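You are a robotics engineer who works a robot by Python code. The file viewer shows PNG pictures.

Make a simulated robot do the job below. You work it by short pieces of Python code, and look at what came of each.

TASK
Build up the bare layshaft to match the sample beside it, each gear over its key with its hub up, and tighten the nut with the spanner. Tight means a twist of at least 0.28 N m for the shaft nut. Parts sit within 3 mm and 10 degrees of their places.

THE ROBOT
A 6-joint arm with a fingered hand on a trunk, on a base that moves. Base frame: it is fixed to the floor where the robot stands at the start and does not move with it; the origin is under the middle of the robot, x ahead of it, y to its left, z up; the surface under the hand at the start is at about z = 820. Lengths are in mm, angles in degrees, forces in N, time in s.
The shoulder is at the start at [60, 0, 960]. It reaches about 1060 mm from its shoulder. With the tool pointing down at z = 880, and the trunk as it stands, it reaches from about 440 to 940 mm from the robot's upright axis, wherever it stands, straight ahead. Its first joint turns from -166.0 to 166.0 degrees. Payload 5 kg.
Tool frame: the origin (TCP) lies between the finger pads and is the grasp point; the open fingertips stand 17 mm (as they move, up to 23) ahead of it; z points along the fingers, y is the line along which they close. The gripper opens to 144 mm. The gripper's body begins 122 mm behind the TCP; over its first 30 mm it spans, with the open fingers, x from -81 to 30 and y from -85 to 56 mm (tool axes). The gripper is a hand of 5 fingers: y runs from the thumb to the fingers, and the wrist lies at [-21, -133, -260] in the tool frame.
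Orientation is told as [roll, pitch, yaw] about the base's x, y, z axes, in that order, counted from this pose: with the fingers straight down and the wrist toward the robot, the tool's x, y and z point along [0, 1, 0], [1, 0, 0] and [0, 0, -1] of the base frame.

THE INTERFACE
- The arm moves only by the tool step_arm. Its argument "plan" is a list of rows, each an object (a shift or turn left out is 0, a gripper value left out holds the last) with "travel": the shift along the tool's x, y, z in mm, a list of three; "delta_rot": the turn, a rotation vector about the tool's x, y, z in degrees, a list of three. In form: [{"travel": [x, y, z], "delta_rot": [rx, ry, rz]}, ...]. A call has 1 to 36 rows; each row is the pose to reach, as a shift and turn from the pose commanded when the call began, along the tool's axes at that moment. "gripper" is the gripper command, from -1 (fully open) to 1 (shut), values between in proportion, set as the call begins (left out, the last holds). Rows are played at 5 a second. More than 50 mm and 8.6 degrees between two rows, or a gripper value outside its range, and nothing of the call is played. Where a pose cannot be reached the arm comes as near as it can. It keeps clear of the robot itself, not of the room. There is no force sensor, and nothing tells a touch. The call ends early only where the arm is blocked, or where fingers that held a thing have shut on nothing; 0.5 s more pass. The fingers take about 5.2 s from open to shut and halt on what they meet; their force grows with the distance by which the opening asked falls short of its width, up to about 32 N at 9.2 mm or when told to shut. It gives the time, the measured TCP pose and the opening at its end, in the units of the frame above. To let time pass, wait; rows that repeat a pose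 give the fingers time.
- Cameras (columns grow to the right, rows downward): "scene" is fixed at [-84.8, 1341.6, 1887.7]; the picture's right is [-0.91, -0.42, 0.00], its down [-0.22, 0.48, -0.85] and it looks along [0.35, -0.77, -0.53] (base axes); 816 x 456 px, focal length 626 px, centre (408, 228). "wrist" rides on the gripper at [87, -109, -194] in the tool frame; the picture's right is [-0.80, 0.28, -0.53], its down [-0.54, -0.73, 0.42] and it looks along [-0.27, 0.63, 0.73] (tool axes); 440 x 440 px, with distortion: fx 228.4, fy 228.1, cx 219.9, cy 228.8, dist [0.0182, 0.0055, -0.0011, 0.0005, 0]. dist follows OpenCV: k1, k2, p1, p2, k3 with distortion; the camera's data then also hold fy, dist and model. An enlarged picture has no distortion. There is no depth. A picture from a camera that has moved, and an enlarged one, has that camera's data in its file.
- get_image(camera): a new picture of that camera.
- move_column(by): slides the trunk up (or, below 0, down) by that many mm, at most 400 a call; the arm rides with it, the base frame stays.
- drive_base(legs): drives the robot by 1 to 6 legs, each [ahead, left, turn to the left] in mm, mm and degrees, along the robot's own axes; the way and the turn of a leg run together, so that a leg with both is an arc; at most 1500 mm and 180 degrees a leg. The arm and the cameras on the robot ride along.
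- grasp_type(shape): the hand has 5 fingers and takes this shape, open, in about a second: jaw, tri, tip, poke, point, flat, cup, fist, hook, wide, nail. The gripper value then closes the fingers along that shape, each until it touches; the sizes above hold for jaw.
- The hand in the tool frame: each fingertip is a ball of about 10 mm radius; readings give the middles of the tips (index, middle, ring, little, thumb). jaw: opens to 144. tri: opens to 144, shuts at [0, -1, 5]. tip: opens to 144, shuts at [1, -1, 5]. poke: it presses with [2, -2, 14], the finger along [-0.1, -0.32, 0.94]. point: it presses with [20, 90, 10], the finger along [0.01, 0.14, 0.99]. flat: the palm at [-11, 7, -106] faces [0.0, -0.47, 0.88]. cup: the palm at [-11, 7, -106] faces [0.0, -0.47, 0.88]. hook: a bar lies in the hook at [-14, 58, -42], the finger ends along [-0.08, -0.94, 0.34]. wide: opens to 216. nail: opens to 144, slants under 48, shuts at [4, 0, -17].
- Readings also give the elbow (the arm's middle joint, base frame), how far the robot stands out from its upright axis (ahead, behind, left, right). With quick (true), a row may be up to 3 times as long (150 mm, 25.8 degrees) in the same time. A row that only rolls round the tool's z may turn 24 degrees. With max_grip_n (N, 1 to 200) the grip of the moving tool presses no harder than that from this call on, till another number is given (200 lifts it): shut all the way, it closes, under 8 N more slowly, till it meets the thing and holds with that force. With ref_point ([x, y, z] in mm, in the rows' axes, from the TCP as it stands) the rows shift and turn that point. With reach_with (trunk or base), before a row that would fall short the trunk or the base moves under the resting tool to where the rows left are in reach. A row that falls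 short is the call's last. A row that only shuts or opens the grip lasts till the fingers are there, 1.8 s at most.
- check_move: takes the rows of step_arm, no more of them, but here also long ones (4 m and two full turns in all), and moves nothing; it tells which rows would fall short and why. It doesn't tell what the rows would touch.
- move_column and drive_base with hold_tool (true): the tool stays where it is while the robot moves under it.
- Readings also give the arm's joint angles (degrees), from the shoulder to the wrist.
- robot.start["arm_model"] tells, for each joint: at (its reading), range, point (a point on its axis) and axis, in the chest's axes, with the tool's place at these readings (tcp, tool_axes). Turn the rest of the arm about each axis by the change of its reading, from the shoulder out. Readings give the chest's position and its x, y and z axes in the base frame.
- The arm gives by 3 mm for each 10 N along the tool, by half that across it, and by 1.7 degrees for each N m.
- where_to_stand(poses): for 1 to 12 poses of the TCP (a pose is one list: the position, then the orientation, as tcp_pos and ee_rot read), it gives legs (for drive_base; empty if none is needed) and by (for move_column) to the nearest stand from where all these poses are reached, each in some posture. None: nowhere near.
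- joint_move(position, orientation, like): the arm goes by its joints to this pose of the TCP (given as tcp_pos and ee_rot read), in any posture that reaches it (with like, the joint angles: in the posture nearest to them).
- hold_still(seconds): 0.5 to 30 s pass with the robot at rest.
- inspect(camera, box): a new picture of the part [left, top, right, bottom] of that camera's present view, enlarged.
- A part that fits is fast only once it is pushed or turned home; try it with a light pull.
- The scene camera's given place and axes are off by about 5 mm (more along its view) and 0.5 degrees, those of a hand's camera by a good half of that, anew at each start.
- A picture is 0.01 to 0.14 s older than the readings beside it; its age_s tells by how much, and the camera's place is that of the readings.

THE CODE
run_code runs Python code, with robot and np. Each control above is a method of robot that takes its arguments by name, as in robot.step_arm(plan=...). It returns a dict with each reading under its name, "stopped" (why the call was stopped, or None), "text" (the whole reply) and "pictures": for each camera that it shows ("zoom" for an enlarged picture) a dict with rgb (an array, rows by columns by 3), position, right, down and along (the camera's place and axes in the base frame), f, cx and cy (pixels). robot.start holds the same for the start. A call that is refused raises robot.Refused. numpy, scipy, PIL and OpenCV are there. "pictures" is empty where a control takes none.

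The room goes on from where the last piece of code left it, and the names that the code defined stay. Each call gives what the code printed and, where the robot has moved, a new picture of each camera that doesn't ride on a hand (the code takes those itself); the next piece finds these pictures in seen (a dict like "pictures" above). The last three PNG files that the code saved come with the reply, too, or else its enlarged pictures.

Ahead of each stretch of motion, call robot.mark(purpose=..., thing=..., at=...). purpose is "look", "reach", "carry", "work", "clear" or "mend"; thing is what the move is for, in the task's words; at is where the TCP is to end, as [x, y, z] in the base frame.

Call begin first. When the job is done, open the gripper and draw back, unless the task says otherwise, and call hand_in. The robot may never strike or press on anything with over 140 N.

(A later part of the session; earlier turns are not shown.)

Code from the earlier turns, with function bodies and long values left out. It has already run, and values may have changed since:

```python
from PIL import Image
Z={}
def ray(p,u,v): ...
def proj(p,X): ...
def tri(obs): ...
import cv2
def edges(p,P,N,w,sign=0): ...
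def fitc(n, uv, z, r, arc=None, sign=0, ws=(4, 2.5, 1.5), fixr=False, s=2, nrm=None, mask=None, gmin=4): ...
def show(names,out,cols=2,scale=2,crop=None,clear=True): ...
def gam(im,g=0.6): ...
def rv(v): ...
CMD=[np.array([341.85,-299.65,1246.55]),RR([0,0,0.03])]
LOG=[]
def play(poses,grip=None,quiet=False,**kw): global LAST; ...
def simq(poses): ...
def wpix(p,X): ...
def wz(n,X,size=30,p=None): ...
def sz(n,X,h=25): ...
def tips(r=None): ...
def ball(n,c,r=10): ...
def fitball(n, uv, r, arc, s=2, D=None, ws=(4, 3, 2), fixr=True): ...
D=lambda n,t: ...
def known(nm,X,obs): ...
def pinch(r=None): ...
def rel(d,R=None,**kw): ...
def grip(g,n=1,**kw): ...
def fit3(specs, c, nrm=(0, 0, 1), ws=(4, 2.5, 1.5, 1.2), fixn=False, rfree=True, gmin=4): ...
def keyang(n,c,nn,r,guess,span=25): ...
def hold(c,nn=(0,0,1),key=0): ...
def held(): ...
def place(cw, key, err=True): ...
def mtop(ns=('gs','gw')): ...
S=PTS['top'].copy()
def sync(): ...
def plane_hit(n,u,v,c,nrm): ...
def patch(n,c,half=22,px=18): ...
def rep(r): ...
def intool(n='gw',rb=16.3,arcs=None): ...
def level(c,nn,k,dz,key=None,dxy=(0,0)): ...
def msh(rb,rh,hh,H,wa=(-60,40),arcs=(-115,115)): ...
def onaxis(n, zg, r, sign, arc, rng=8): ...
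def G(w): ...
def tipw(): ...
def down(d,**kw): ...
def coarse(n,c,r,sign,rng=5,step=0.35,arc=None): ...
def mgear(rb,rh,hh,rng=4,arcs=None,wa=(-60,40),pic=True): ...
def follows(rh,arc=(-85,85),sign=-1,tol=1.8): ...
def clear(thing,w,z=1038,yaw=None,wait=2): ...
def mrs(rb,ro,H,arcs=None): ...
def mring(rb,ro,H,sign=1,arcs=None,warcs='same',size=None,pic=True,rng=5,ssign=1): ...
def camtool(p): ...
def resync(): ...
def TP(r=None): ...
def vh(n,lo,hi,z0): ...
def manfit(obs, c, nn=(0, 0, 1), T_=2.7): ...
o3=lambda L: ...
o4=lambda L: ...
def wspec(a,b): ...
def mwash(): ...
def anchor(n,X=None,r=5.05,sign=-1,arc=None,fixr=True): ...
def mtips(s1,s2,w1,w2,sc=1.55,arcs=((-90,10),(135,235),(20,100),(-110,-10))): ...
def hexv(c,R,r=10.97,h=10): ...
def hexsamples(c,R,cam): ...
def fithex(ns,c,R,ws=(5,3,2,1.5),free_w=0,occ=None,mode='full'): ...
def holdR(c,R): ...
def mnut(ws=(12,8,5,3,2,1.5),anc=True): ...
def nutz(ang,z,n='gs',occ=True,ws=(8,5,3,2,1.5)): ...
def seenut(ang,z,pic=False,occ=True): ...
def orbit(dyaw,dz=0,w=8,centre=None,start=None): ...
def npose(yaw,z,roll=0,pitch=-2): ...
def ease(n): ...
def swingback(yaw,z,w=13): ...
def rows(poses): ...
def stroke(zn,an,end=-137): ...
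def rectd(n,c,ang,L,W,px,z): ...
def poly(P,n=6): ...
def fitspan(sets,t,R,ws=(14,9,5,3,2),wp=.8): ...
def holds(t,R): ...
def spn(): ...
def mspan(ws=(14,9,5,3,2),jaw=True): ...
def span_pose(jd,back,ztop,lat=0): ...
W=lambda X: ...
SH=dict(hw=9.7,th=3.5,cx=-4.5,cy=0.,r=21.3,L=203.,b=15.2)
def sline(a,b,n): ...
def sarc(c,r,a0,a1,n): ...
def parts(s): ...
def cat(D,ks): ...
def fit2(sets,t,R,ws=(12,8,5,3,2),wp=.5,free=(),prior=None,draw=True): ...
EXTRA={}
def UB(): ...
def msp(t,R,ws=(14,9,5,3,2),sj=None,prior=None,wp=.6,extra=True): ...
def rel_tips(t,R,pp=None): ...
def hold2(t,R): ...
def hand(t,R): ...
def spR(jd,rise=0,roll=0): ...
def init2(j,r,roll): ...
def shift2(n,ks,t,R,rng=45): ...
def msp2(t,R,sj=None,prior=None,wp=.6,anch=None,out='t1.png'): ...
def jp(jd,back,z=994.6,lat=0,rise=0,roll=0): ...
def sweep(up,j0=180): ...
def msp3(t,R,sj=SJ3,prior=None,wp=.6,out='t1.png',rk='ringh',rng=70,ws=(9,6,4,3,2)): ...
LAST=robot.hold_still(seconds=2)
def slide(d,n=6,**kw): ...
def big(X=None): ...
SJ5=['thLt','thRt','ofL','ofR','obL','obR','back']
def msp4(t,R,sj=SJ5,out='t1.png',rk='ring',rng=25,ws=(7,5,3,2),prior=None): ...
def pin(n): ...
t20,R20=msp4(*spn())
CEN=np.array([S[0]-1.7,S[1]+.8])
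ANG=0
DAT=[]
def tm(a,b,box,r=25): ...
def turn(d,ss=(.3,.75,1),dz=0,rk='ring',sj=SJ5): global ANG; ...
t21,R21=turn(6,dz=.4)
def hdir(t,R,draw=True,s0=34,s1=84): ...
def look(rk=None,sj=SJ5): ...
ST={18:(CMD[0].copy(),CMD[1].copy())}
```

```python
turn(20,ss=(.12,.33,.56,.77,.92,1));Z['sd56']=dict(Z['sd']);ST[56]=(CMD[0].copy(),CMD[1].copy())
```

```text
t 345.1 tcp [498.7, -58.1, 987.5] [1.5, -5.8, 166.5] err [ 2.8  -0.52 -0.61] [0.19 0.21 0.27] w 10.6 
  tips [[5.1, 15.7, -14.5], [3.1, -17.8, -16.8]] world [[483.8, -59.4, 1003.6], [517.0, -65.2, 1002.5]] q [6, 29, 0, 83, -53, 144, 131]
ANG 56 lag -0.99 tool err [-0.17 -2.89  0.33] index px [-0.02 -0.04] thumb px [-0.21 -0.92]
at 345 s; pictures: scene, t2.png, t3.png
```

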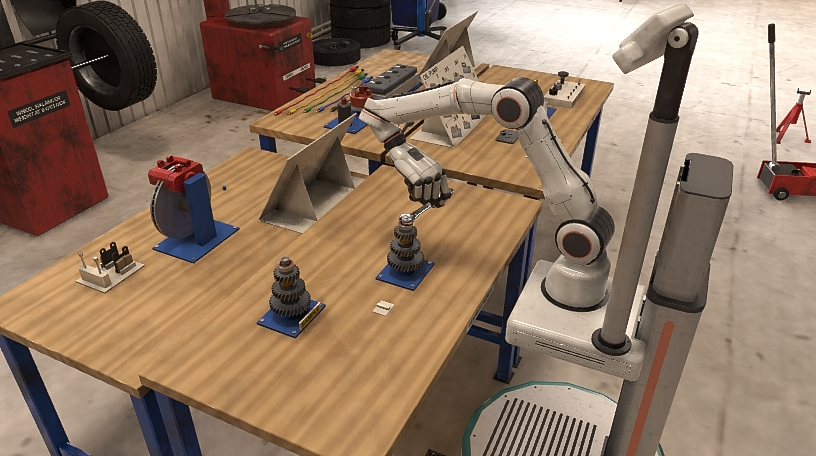

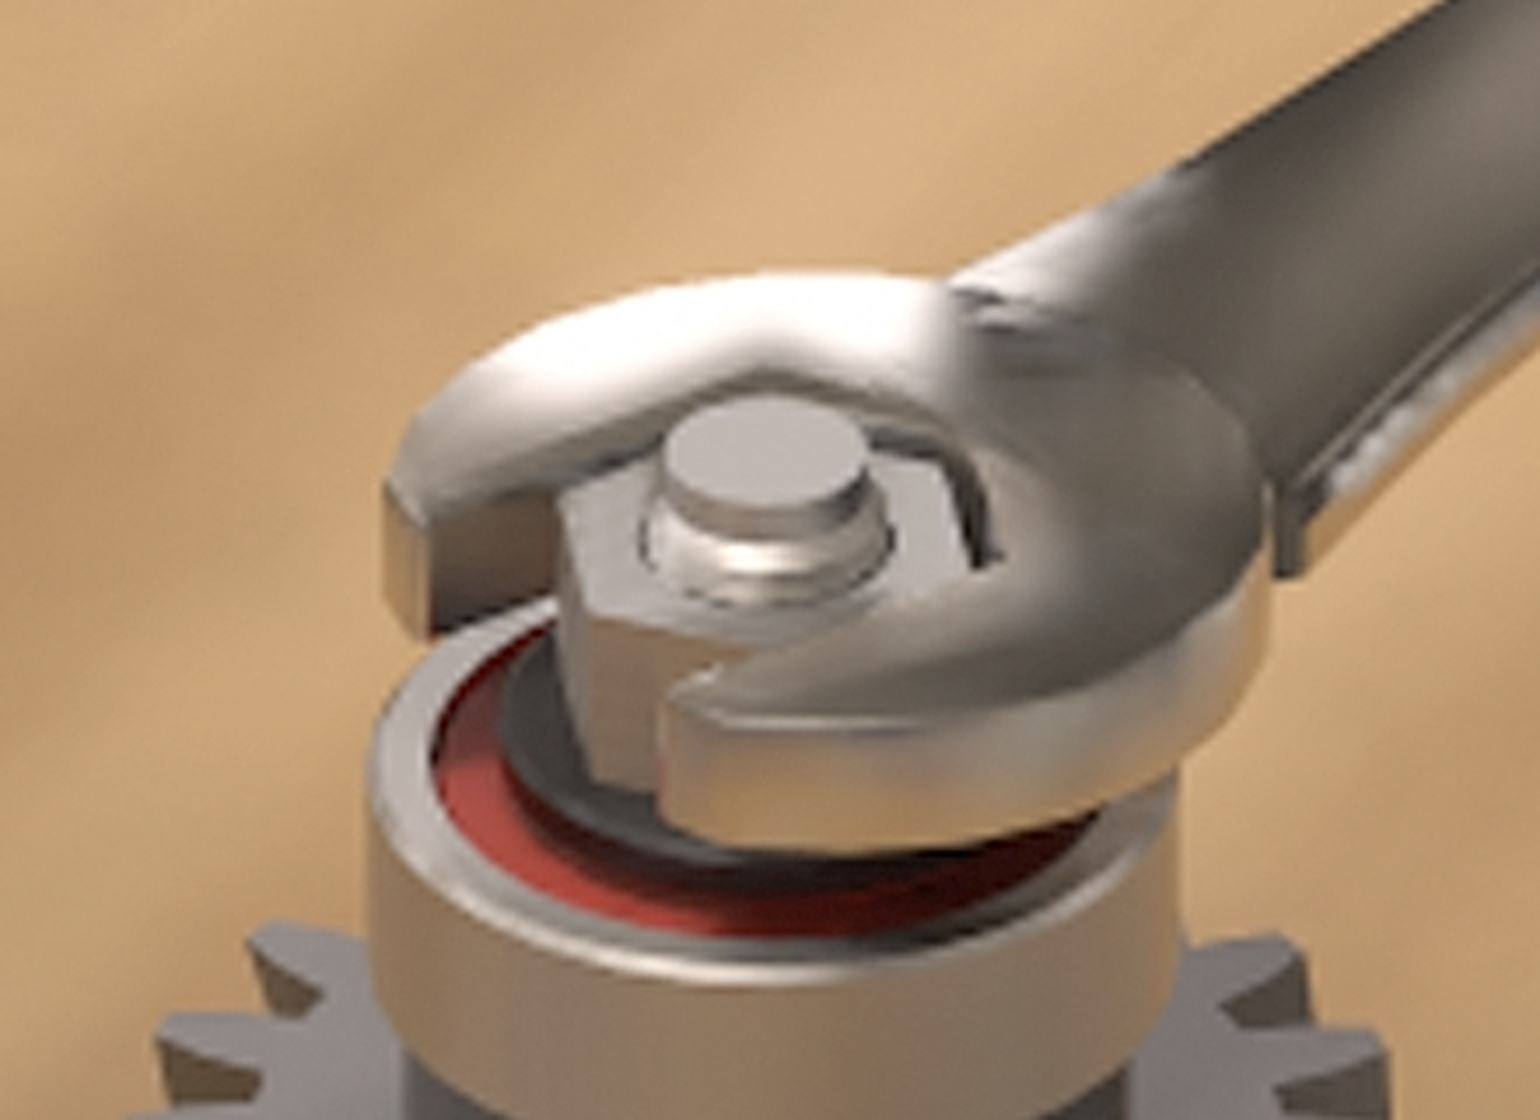

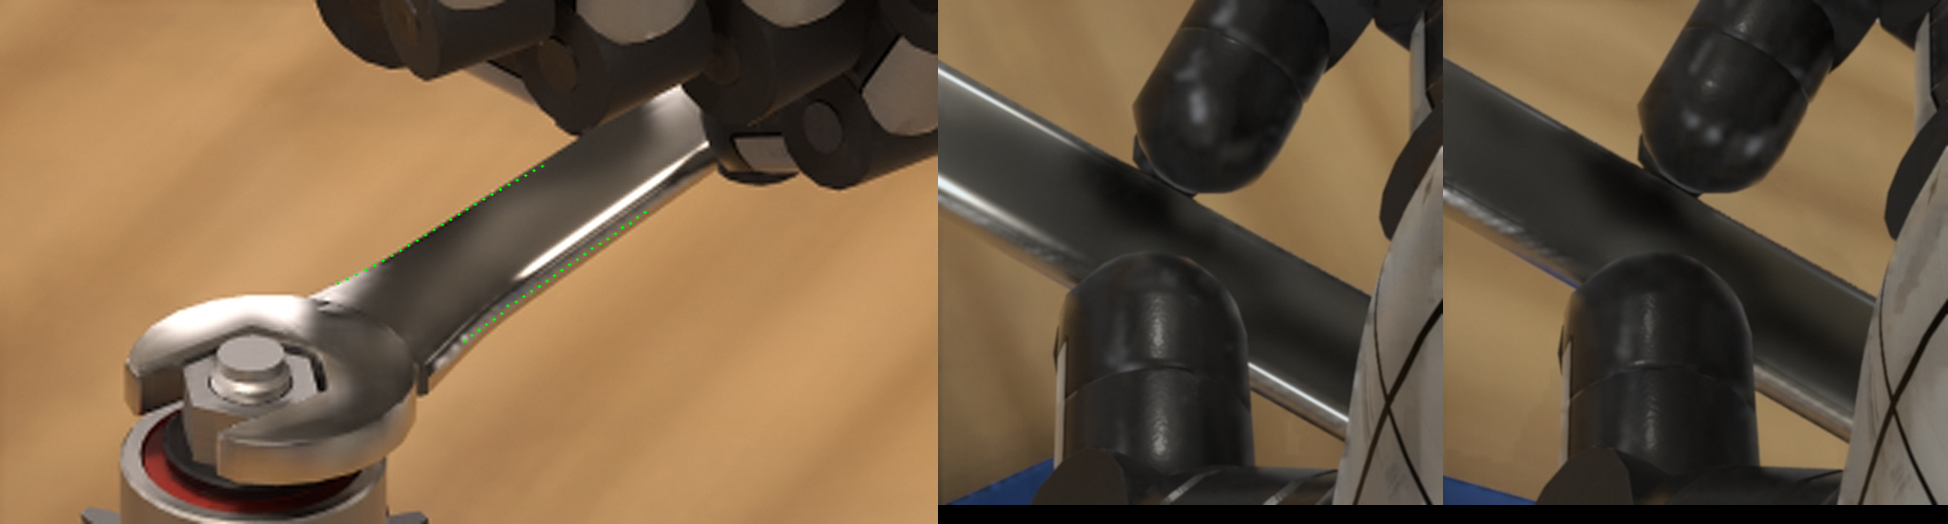

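```python
o=orbit(-31,centre=CEN,w=5);simq(o)
print(robot.check_move(plan=rows(o))['text'])
simq(orbit(-26,centre=CEN,w=5))
```

```text
rows 9 end q [ 13.  19.   0.  98. -25. 127. 165.] margin 7 max step 4.8
every row is in reach
fingertips at the last pose, as now bent (base frame): [[438.0, -22.0, 1004.0], [469.0, -27.0, 1069.0], [489.0, -13.0, 1079.0], [503.0, -2.0, 1085.0], [463.0, -45.0, 1003.0]]
rows 8 end q [ 12.  20.   0.  95. -29. 130. 159.] margin 13 max step 4.7
at 345 s; pictures: scene
```

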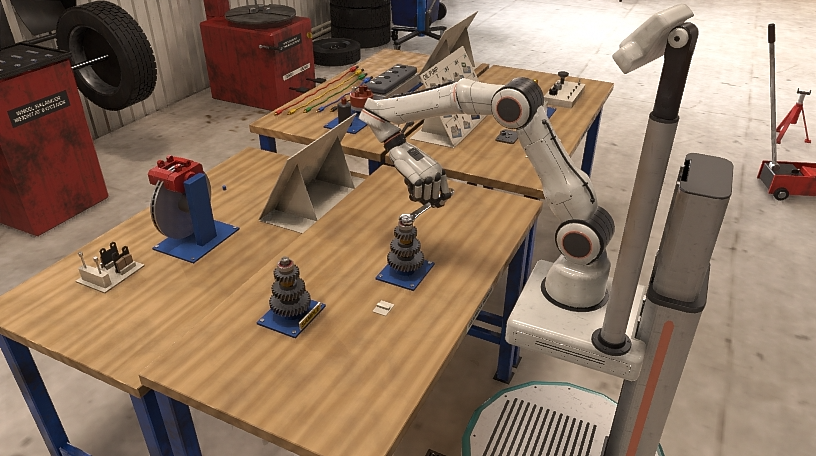

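```python
for p_,R_,r_ in LOG:
    if 277<r_['clock']<283 or r_['clock']>329: print(r_['clock'],(np.array(r_['tcp_pos'])-p_).round(1),r_['chest position'],r_['chest axes'][0][1],r_['chest axes'][2][:2],r_['robot x, y, heading'],r_['joint angles'],r_['elbow'])
```

```text
277.5 [-0.5  0.8 -0.1] [0.3, 1.4, 960.6] 0.0 [0.0006, 0.0008] [2.6, 2.2, 0.3] [-29.5, -6.1, 0.0, 113.0, -57.6, 58.9, 59.5] [60.1, 1.4, 1316.7]
279.0 [-1.8  0.1  0.5] [0.3, 1.3, 960.6] 0.0 [0.0006, 0.0008] [2.6, 2.2, 0.3] [-28.3, -7.1, 0.0, 114.4, -59.5, 59.9, 60.9] [54.6, -0.5, 1316.4]
281.2 [1.  4.8 0.2] [0.4, 1.9, 959.3] 0.0 [0.0009, 0.0015] [2.6, 2.2, 0.3] [-26.2, -9.1, 0.0, 116.2, -58.2, 58.2, 59.1] [44.3, -6.9, 1318.0]
282.5 [-3.5 -4.4  0.6] [0.2, 0.5, 960.2] -0.0001 [0.0006, 0.0008] [2.6, 2.1, 0.3] [-27.1, -8.0, 0.0, 115.2, -58.9, 59.1, 60.0] [51.5, -5.5, 1317.5]
330.1 [ 2.2  0.3 -0.4] [1.7, -0.7, 1058.5] 0.0 [0.0015, 0.0005] [2.6, 2.2, 0.3] [-6.7, 35.4, 0.0, 73.0, -77.2, 131.5, 94.2] [295.4, 29.9, 1325.8]
332.1 [ 2.2 -0.9  0.8] [1.8, -0.6, 1058.5] 0.0 [0.0015, 0.0005] [2.6, 2.2, 0.3] [-6.9, 37.5, 0.0, 70.1, -79.5, 138.4, 92.0] [308.3, 29.4, 1313.5]
335.4 [ 2.6  0.8 -0.5] [1.8, -0.7, 1058.5] 0.0 [0.0015, 0.0005] [2.6, 2.2, 0.3] [-7.1, 36.9, 0.0, 71.2, -78.9, 137.9, 92.6] [302.6, 30.3, 1317.4]
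336.5 [ 1.9 -0.5 -1.3] [1.8, -0.8, 1058.5] -0.0001 [0.0015, 0.0004] [2.6, 2.2, 0.3] [-7.3, 36.6, 0.0, 71.6, -78.7, 137.8, 93.0] [300.7, 32.7, 1321.9]
338.5 [ 2.6 -0.6 -1.8] [1.7, -0.7, 1058.5] 0.0 [0.0014, 0.0005] [2.6, 2.2, 0.3] [-8.1, 36.0, 0.0, 72.5, -78.2, 138.0, 93.8] [297.5, 35.5, 1321.1]
339.8 [ 1.1 -1.7 -0.2] [1.6, -0.8, 1058.5] -0.0001 [0.0013, 0.0004] [2.6, 2.2, 0.3] [-8.2, 34.1, 0.0, 75.0, -74.5, 134.1, 97.2] [286.6, 32.2, 1330.5]
341.0 [ 2.6  0.8 -0. ] [1.7, -0.7, 1058.5] 0.0001 [0.0014, 0.0005] [2.6, 2.2, 0.3] [-6.5, 34.7, 0.0, 73.9, -74.5, 138.2, 98.1] [291.6, 24.6, 1329.2]
342.2 [ 1.4  0.3 -0.6] [1.7, -0.8, 1058.5] 0.0001 [0.0014, 0.0004] [2.6, 2.2, 0.3] [-3.2, 34.8, 0.0, 73.7, -73.0, 143.7, 102.1] [293.2, 14.2, 1328.3]
343.4 [ 2.7 -0.9  0.3] [1.5, -1.0, 1058.5] 0.0001 [0.0013, 0.0002] [2.6, 2.2, 0.3] [1.4, 32.9, 0.0, 76.8, -66.4, 146.8, 113.4] [283.5, -5.2, 1334.4]
345.1 [ 2.8 -0.5 -0.6] [1.5, -1.0, 1058.5] 0.0 [0.0012, 0.0002] [2.6, 2.2, 0.3] [6.5, 29.0, 0.0, 82.8, -53.0, 143.8, 130.6] [266.5, -23.2, 1348.4]
at 345 s; pictures: none, as the robot has not moved
```

```python
def hshot(n,X): 
    a=[]
    for i in range(3): sz(n,X,14.5);a.append(Z[n]['rgb'].astype('f4'))
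    Z[n]['avg']=np.mean(a,0);return Z[n]
def hreg(a,b):
    # shift of the dark hand's outline against the bench
    f=lambda n:cv2.GaussianBlur(np.clip((Z[n]['avg'][...,0]-Z[n]['avg'][...,2]-35)/45,0,1).astype('f4'),(0,0),1.5)
    g=lambda n:cv2.GaussianBlur(Z[n]['avg'].mean(-1).astype('f4'),(0,0),1.2)
    out=[]
    for F_ in (f,g):
        A,B=F_(a),F_(b);m=cv2.dilate((f(a)<.3).astype('u1'),np.ones((13,13),'u1'));m[:30]=0;m[-30:]=0;m[:,:30]=0;m[:,-30:]=0;m[MASKY:]=0
        sh,_=cv2.phaseCorrelate(f(b).astype('f8'),f(a).astype('f8'),cv2.createHanningWindow((816,456),cv2.CV_64F))
        W=np.array([[1,0,sh[0]],[0,1,sh[1]]],'f4');cc,W=cv2.findTransformECC(B,A,W,cv2.MOTION_TRANSLATION,(3,200,1e-7),m,1);out.append(-W[:,2])
    return out
XT=np.array([-35,35,-60.]);XH=CMD[0]+CMD[1]@XT;MASKY=456
hshot('h0',XH);show(['h0'],'t0.png',1,1)
def ease(d,a,b):
    global ANG
    C=np.r_[CEN,0];p0,R0_=CMD[0].copy(),CMD[1].copy()
    play([(C+rv([0,0,-d*s])@(p0-C),rv([0,0,-d*s])@R0_) for s in (.5,.9,1,1)],quiet=True);ANG+=d
    hshot(b,XH);ex=proj(Z[b],CMD[0]+CMD[1]@XT)-proj(Z[b],p0+R0_@XT);k=proj(Z[b],XH+CMD[1][:,1]*[1,1,0])-proj(Z[b],XH)
    print('expected px',ex,'seen',hreg(a,b),'px per mm tangent',k,'clock',LAST['clock'])
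ease(-1.5,'h0','h1')
```

```text
expected px [-5.02 -4.96] seen [array([-10.29,  -3.54], dtype=float32), array([-5.18, -3.89], dtype=float32)] px per mm tangent [4.73 1.76] clock 346.5
at 347 s; pictures: scene, t0.png
```

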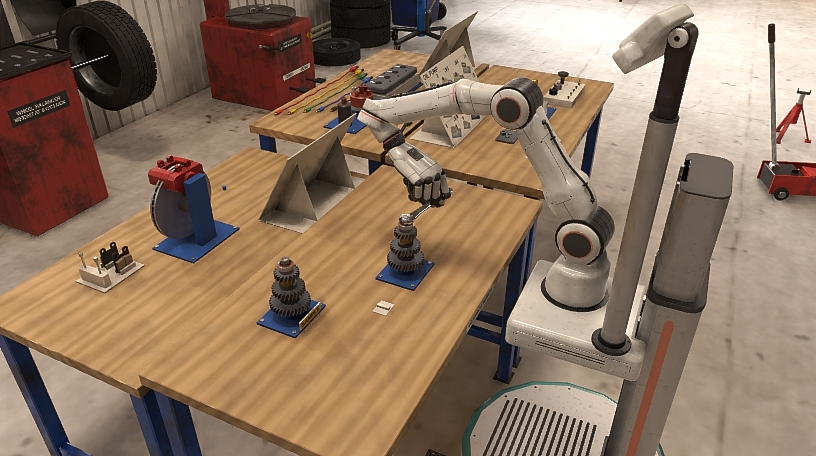

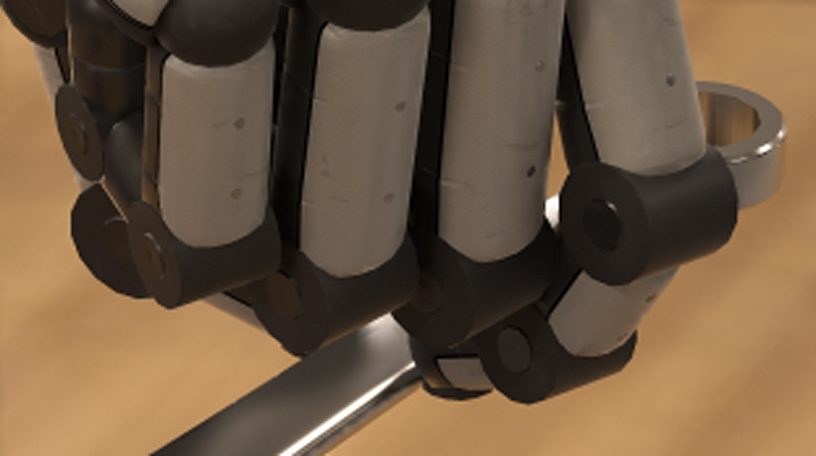

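```python
def freg(a,b,box,r=30):
    x0,y0,x1,y1=box;g=lambda n:cv2.GaussianBlur(Z[n]['avg'].astype('f4'),(0,0),1.0)
    A,B=g(a),cv2.copyMakeBorder(g(b),r,r,r,r,cv2.BORDER_REPLICATE)
    c=cv2.matchTemplate(B[y0:y1+2*r,x0:x1+2*r],A[y0:y1,x0:x1],cv2.TM_CCOEFF_NORMED);j,i=np.unravel_index(c.argmax(),c.shape)
    yy,xx=np.mgrid[-1:2,-1:2];M=np.c_[np.ones(9),xx.ravel(),yy.ravel(),xx.ravel()**2,(xx*yy).ravel(),yy.ravel()**2];q=np.linalg.lstsq(M,c[j-1:j+2,i-1:i+2].ravel(),rcond=None)[0]
    return np.array([i-r,j-r])+np.linalg.solve([[2*q[3],q[4]],[q[4],2*q[5]]],-q[1:3])
p0,R0_=ST[56];OFF=np.array([2.0,-.5,-.4])
FE={'tip':((415,375,490,410),[5,16,-8]),'dip':((495,365,640,412),[5,38,-24]),'thumb':((62,205,100,295),[3,-40,-20]),'ring':((745,85,795,205),[104,0,-10])}
def springs(a,b,d):
    for k_,(box,X) in FE.items():
        Xw=p0+R0_@X+OFF;Xc=p0+R0_@X;C=np.r_[CEN,0];X2=C+rv([0,0,-d])@(Xc-C)+OFF
        ex=proj(Z[a],X2)-proj(Z[a],Xw);se=freg(a,b,box);print(k_,proj(Z[a],Xw).round(0),'exp',ex,'seen',se,'short by mm',round((se[0]-ex[0])/4.73*np.sign(-d),2))
springs('h0','h1',-1.5)
```

```text
tip [471. 369.] exp [-11.03  -5.99] seen [-9.03 -4.79] short by mm 0.42
dip [565. 318.] exp [-9.43 -7.18] seen [-7.03 -5.28] short by mm 0.51
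thumb [212. 242.] exp [-15.36  -2.46] seen [-13.04  -1.03] short by mm 0.49
ring [721. 115.] exp [-23.64  -8.83] seen [-19.31  -7.8 ] short by mm 0.91
at 347 s; pictures: none, as the robot has not moved
```

```python
ease(1.0,'h1','h2');springs('h1','h2',1.0)
```

```text
expected px [3.37 3.3 ] seen [array([9.03, 4.93], dtype=float32), array([5.15, 5.86], dtype=float32)] px per mm tangent [4.67 1.8 ] clock 347.6
tip [471. 369.] exp [7.2  4.08] seen [7.19 6.31] short by mm 0.0
dip [565. 318.] exp [6.1  4.86] seen [6.26 7.33] short by mm -0.03
thumb [212. 242.] exp [10.18  1.75] seen [11.43  3.38] short by mm -0.27
ring [721. 115.] exp [15.55  6.06] seen [18.25  9.99] short by mm -0.57
at 348 s; pictures: scene, 783_zoom.png, 784_zoom.png, 785_zoom.png
```

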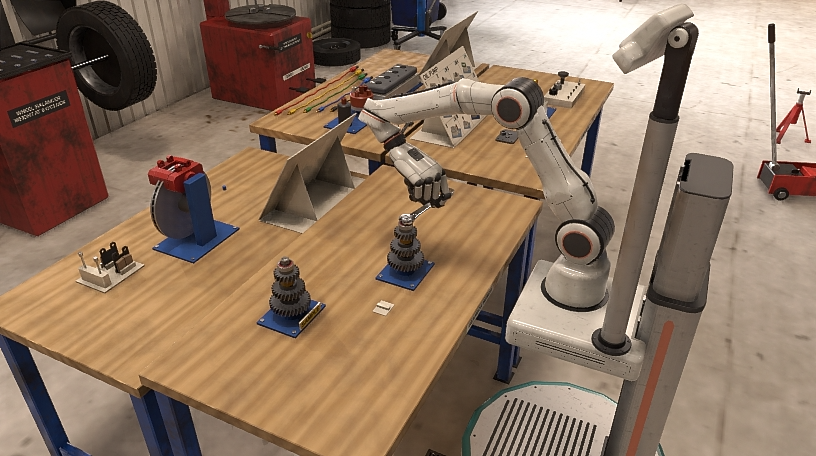

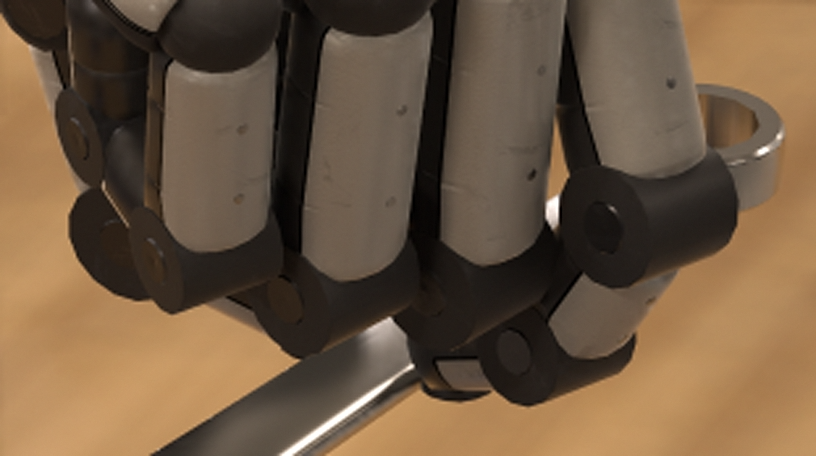

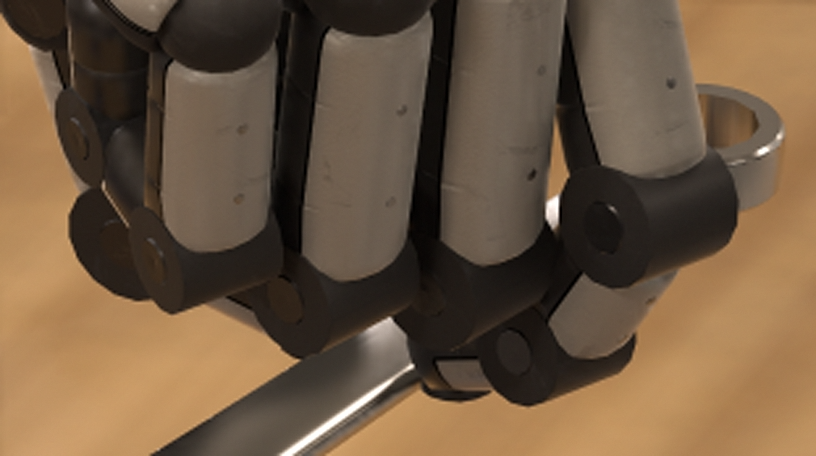

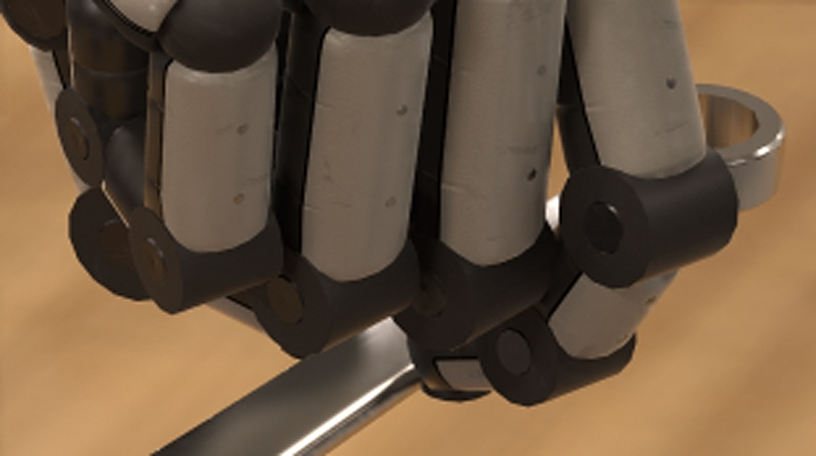

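```python
robot.mark(purpose='work',thing='shaft nut',at=[float(x) for x in orbit(-30,centre=CEN)[-1][0]])
EXTRA['ringk']=sarc(UB()*SH['L']+[0,0,6],10.67,0,354,60)
def look(rk=None,sj=None):
    t,R=spn();t[:2]=S[:2]-R[:2,0]*1.;t[2]=995.8;g=t+R@UB()*102
    rg=t+R@(UB()*SH['L']+[0,0,6]);sz('sj',t,14.5);sz('sr',rg,14.5);wz('wr',rg,40)
    Xr,e=tri([(n,*(2*(proj(Z[n],rg)+shift2(n,['ring'],t,R,35)))) for n in('sr','wr')]);print(Xr,e)
    t,R,_=fit2([('sj',['inRt','inRb','ofL','outRt','tvR','tvL']),('sr',['ring']),('wr',['ring'])],*init2(t,Xr-[0,0,6],0),ws=(8,5,3,2),wp=1.2,prior=lambda t_,R_:[(t_-S)[:2]@R_[:2,1]*3])
    jd=np.degrees(np.arctan2(R[1,0],R[0,0]));pin('pc');show(['sj','pb','sr','pc'],'t1.png',2,1.4)
    e=(np.array(LAST['tcp_pos'])-CMD[0]-OFF)@CMD[1]
    print('ANG',ANG,'lag',round(jd-(118.4-ANG),2),'back',round(-(t-S)[:2]@R[:2,0],2),'tool err',e,'index px',tm('pb','pc',(230,60,350,172)))
    DAT.append((ANG,jd));return t,R
t22,R22=turn(15.5,ss=(.14,.4,.68,.9,1))
```

```text
t 349.1 tcp [473.6, -48.1, 989.1] [1.6, -5.7, 151.3] err [ 2.04 -0.92  0.99] [0.1  0.11 0.08] w 10.8 
  tips [[5.1, 15.7, -14.5], [4.4, -18.1, -17.0]] world [[458.9, -45.4, 1005.2], [489.0, -61.0, 1004.3]] q [10, 24, 0, 90, -39, 136, 147]
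[ 425.84 -139.63 1000.63] [0.79, 0.79]
jaw [524.71  39.01 995.79] dir 47.0 ring [ 426.65 -139.59  994.09] rise -0.5 roll 1.7 inl [0.75, 0.98, 1.0] ws [-1.08 -0.55  1.22] {}
ANG 71.0 lag -0.36 back 0.36 tool err [ 0.39 -0.11 -1.39] index px [ 0.52 -1.19]
at 349 s; pictures: scene, t1.png
```

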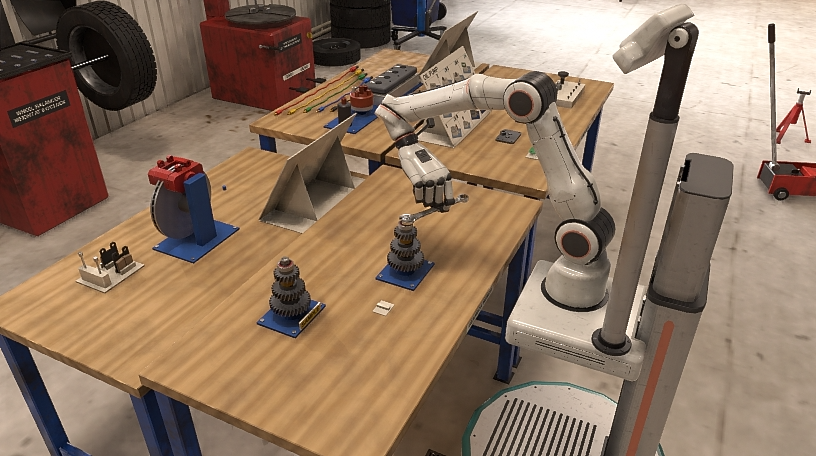

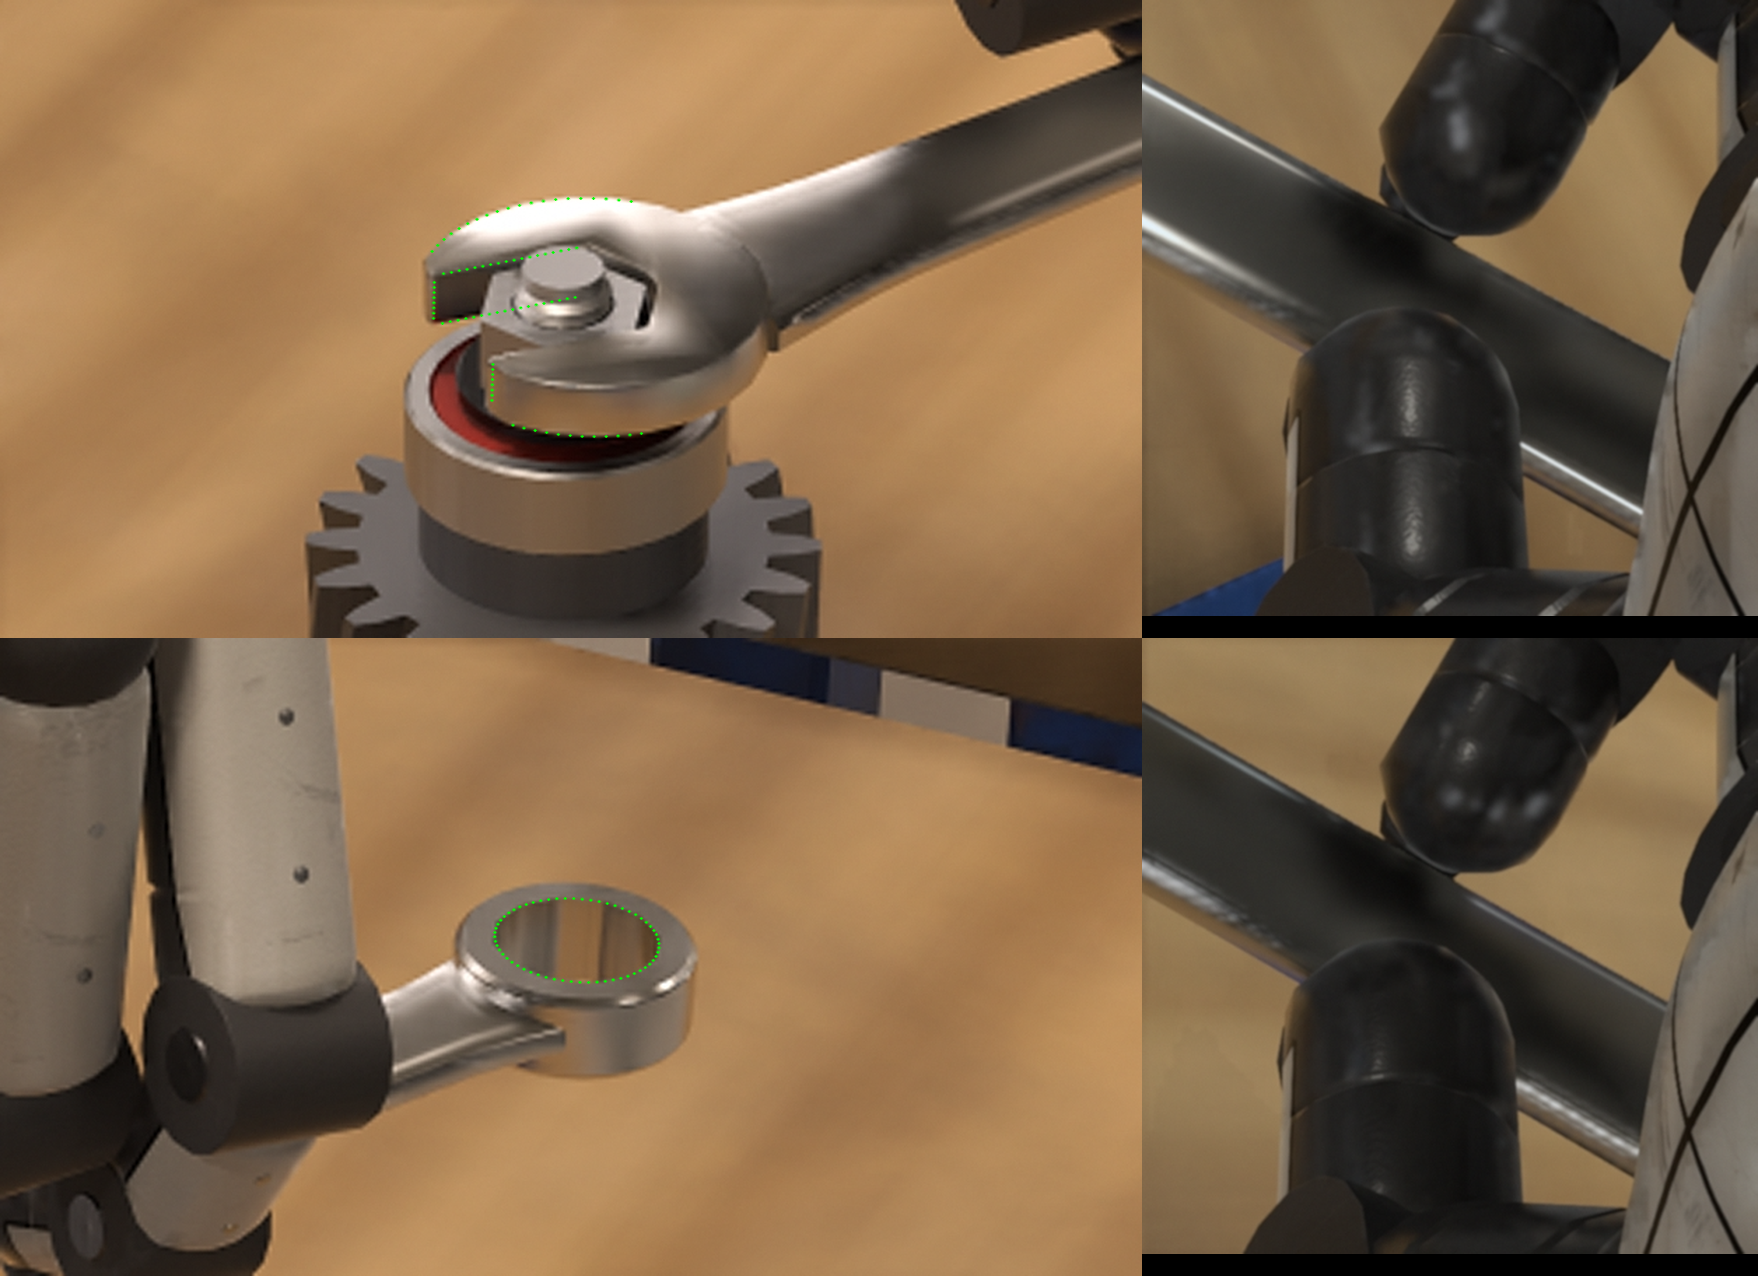

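```python
t23,R23=turn(16,ss=(.14,.4,.68,.9,1,1))
ST[87]=(CMD[0].copy(),CMD[1].copy());XT=np.array([35,15,-30.]);XH=CMD[0]+CMD[1]@XT
hshot('h0',XH);show(['h0'],'t0.png',1,1)
```

```text
t 350.5 tcp [451.3, -29.9, 987.3] [1.9, -5.7, 135.1] err [ 1.79 -0.35 -0.81] [-0.08  0.29 -0.09] w 10.4 
  tips [[5.1, 15.7, -14.5], [4.4, -18.1, -17.0]] world [[438.0, -23.2, 1003.4], [462.6, -46.5, 1002.6]] q [13, 19, 0, 98, -25, 127, 165]
[ 380.44 -105.28  999.88] [0.33, 0.33]
jaw [524.69  39.12 995.77] dir 30.9 ring [ 380.95 -105.27  993.4 ] rise -0.7 roll 0.9 inl [0.62, 0.8, 0.93] ws [-0.47 -0.27  0.99] {}
ANG 87.0 lag -0.47 back 0.3 tool err [0.03 0.21 0.44] index px [ 0.05 -0.11]
at 351 s; pictures: scene, t1.png, t0.png
```

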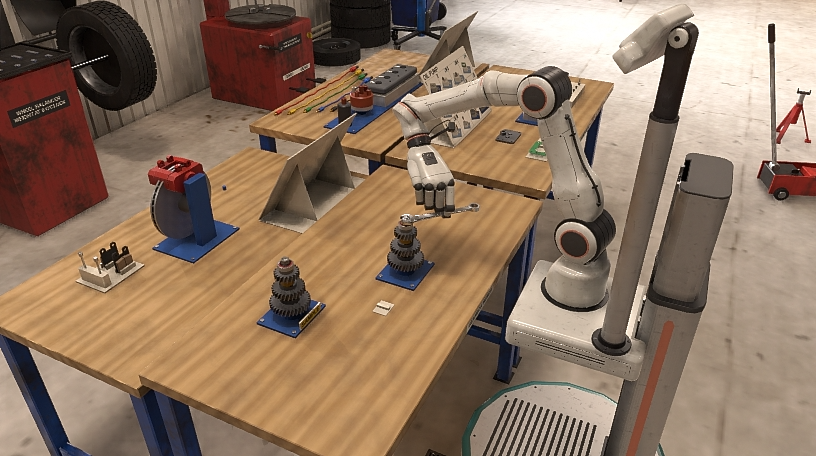

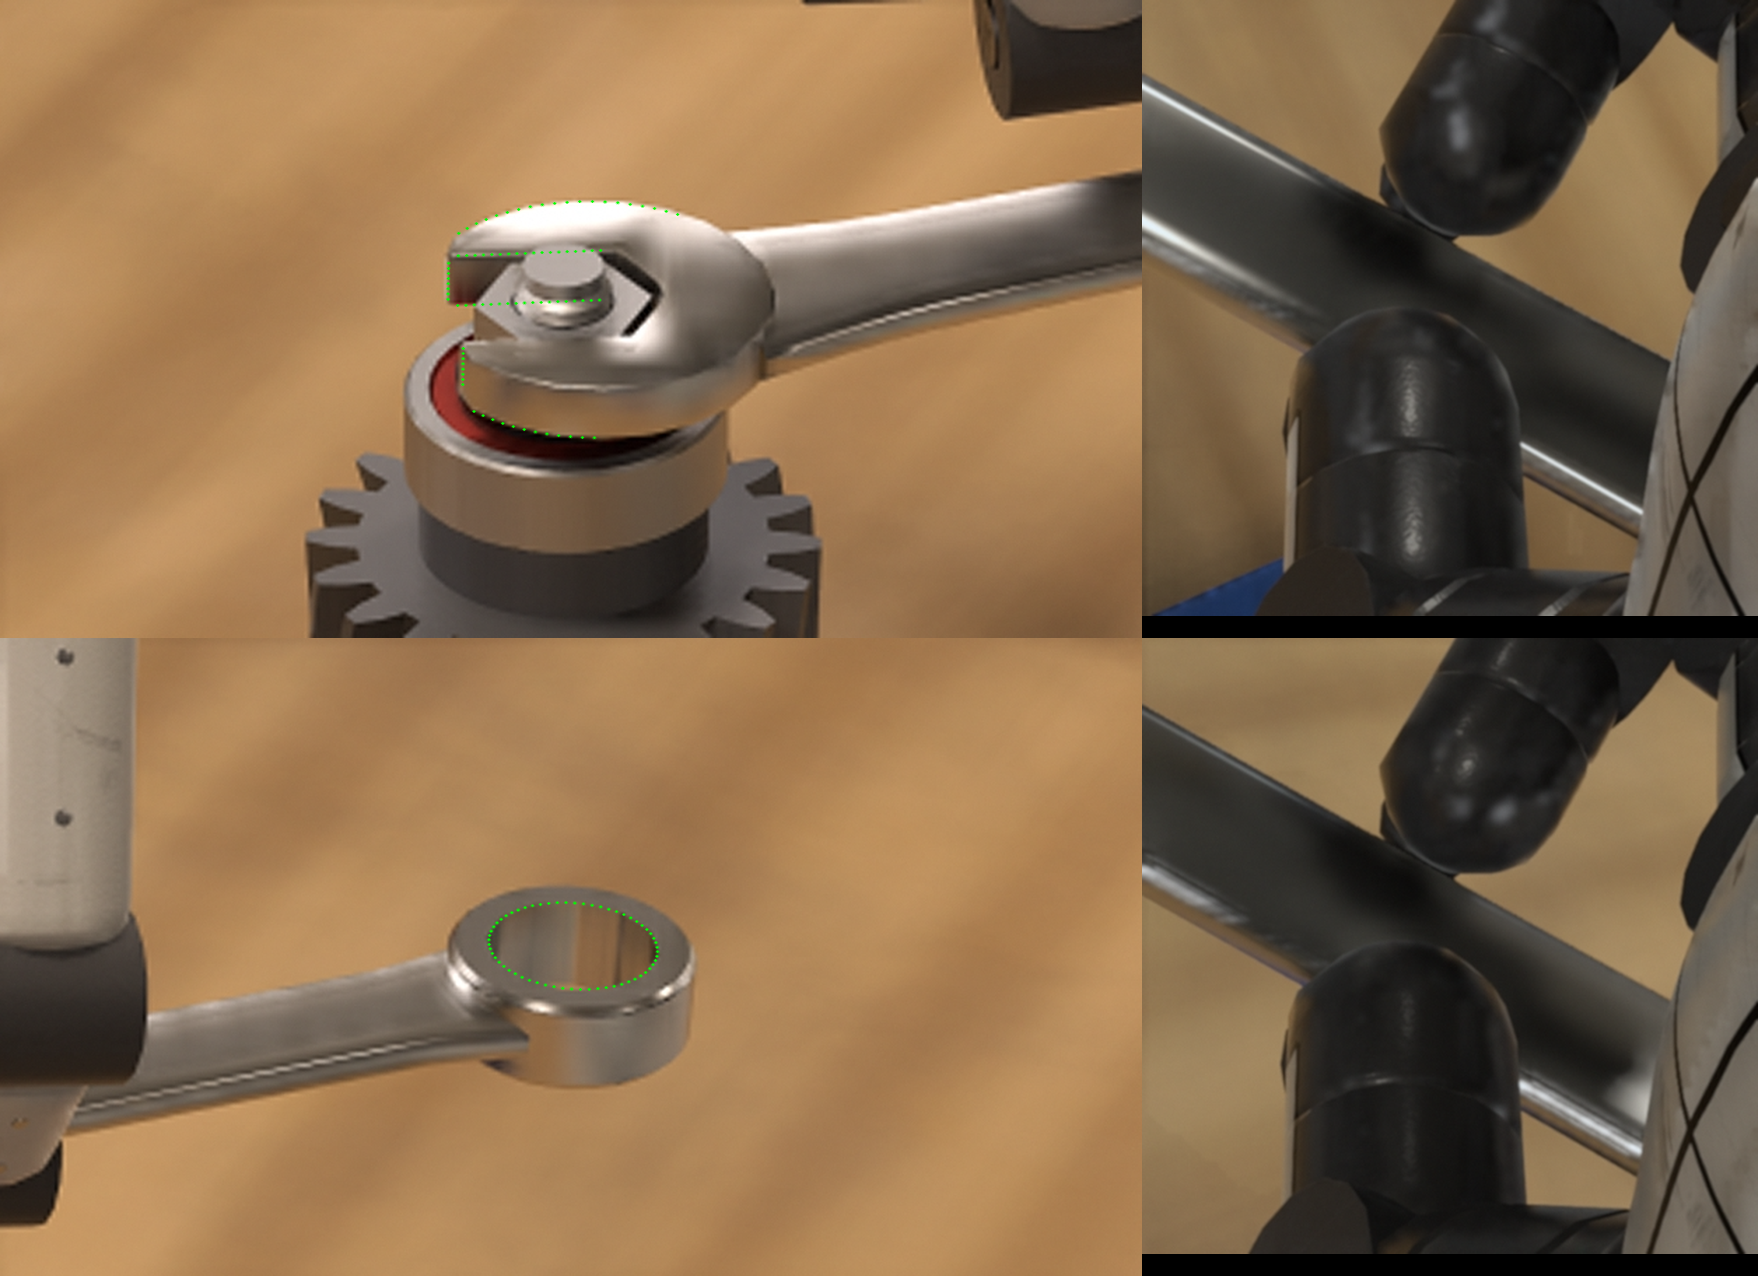

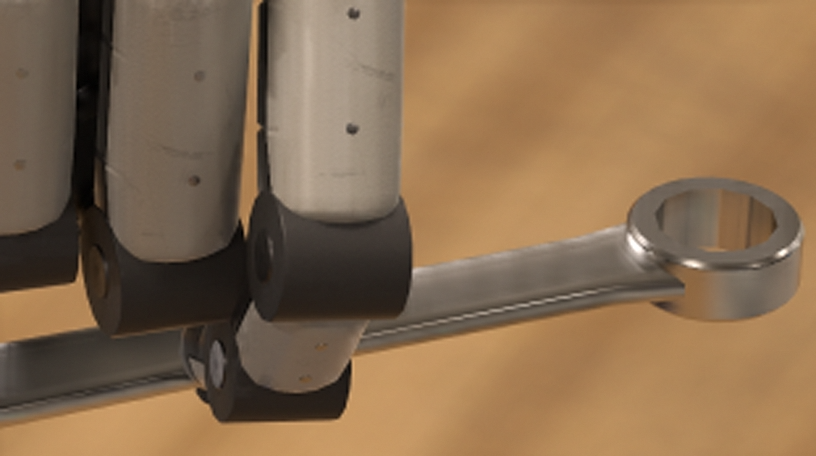

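```python
def avg(n,X,k=5):
    a=[]
    for i in range(k): sz(n,X,14.5);a.append(Z[n]['rgb'].astype('f4'))
    Z[n]['rgb']=np.mean(a,0).round().astype('u1');Z[n].pop('sm',None)
avg('gs',np.array([S[0],S[1],1000.]));avg('sm',np.array([711.2,335.35,1000.]))
for n,c in(('gs',S),('sm',np.array([711.2,335.35,1003.45]))):
    o=fitc(n,np.array([c[0],c[1],1003.45]),0,5.05,ws=(3,2,1.5),fixr=True)
    p=Z[n];d=c-p['position'];d/=np.linalg.norm(d)
    def zof(o): 
        oo,dd=ray(p,*o['uv']);s=((c[:2]-oo[:2])@dd[:2])/(dd[:2]@dd[:2]);return round((oo+dd*s)[2],2),round(o['inl'],2)
    o2=fitc(n,np.array([c[0],c[1],998.5 if n=='gs' else 999.05]),0,6.3,arc=(-110,110),ws=(3,2,1.5),fixr=True)
    o3=fitc(n,np.array([c[0],c[1],986.]),0,17,arc=(-70,20),ws=(4,2,1.5),fixr=False)
    print(n,zof(o),zof(o2),zof(o3),o3['r'])
ims=[np.array(Image.fromarray(gam(Z[n]['rgb'][130:400,260:560],.8)).resize((960,864),Image.LANCZOS)) for n in('gs','sm')]
Image.fromarray(np.hstack(ims)).save('t2.png');show(['gs','sm'],'t1.png',2,1.2)
```

```text
gs (np.float64(1003.52), np.float64(0.69)) (np.float64(998.62), np.float64(0.57)) (np.float64(985.98), np.float64(0.97)) 16.8893805107173
sm (np.float64(1003.42), np.float64(0.78)) (np.float64(998.96), np.float64(0.73)) (np.float64(986.36), np.float64(0.93)) 17.10534033865517
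at 351 s; pictures: t2.png, t1.png
```

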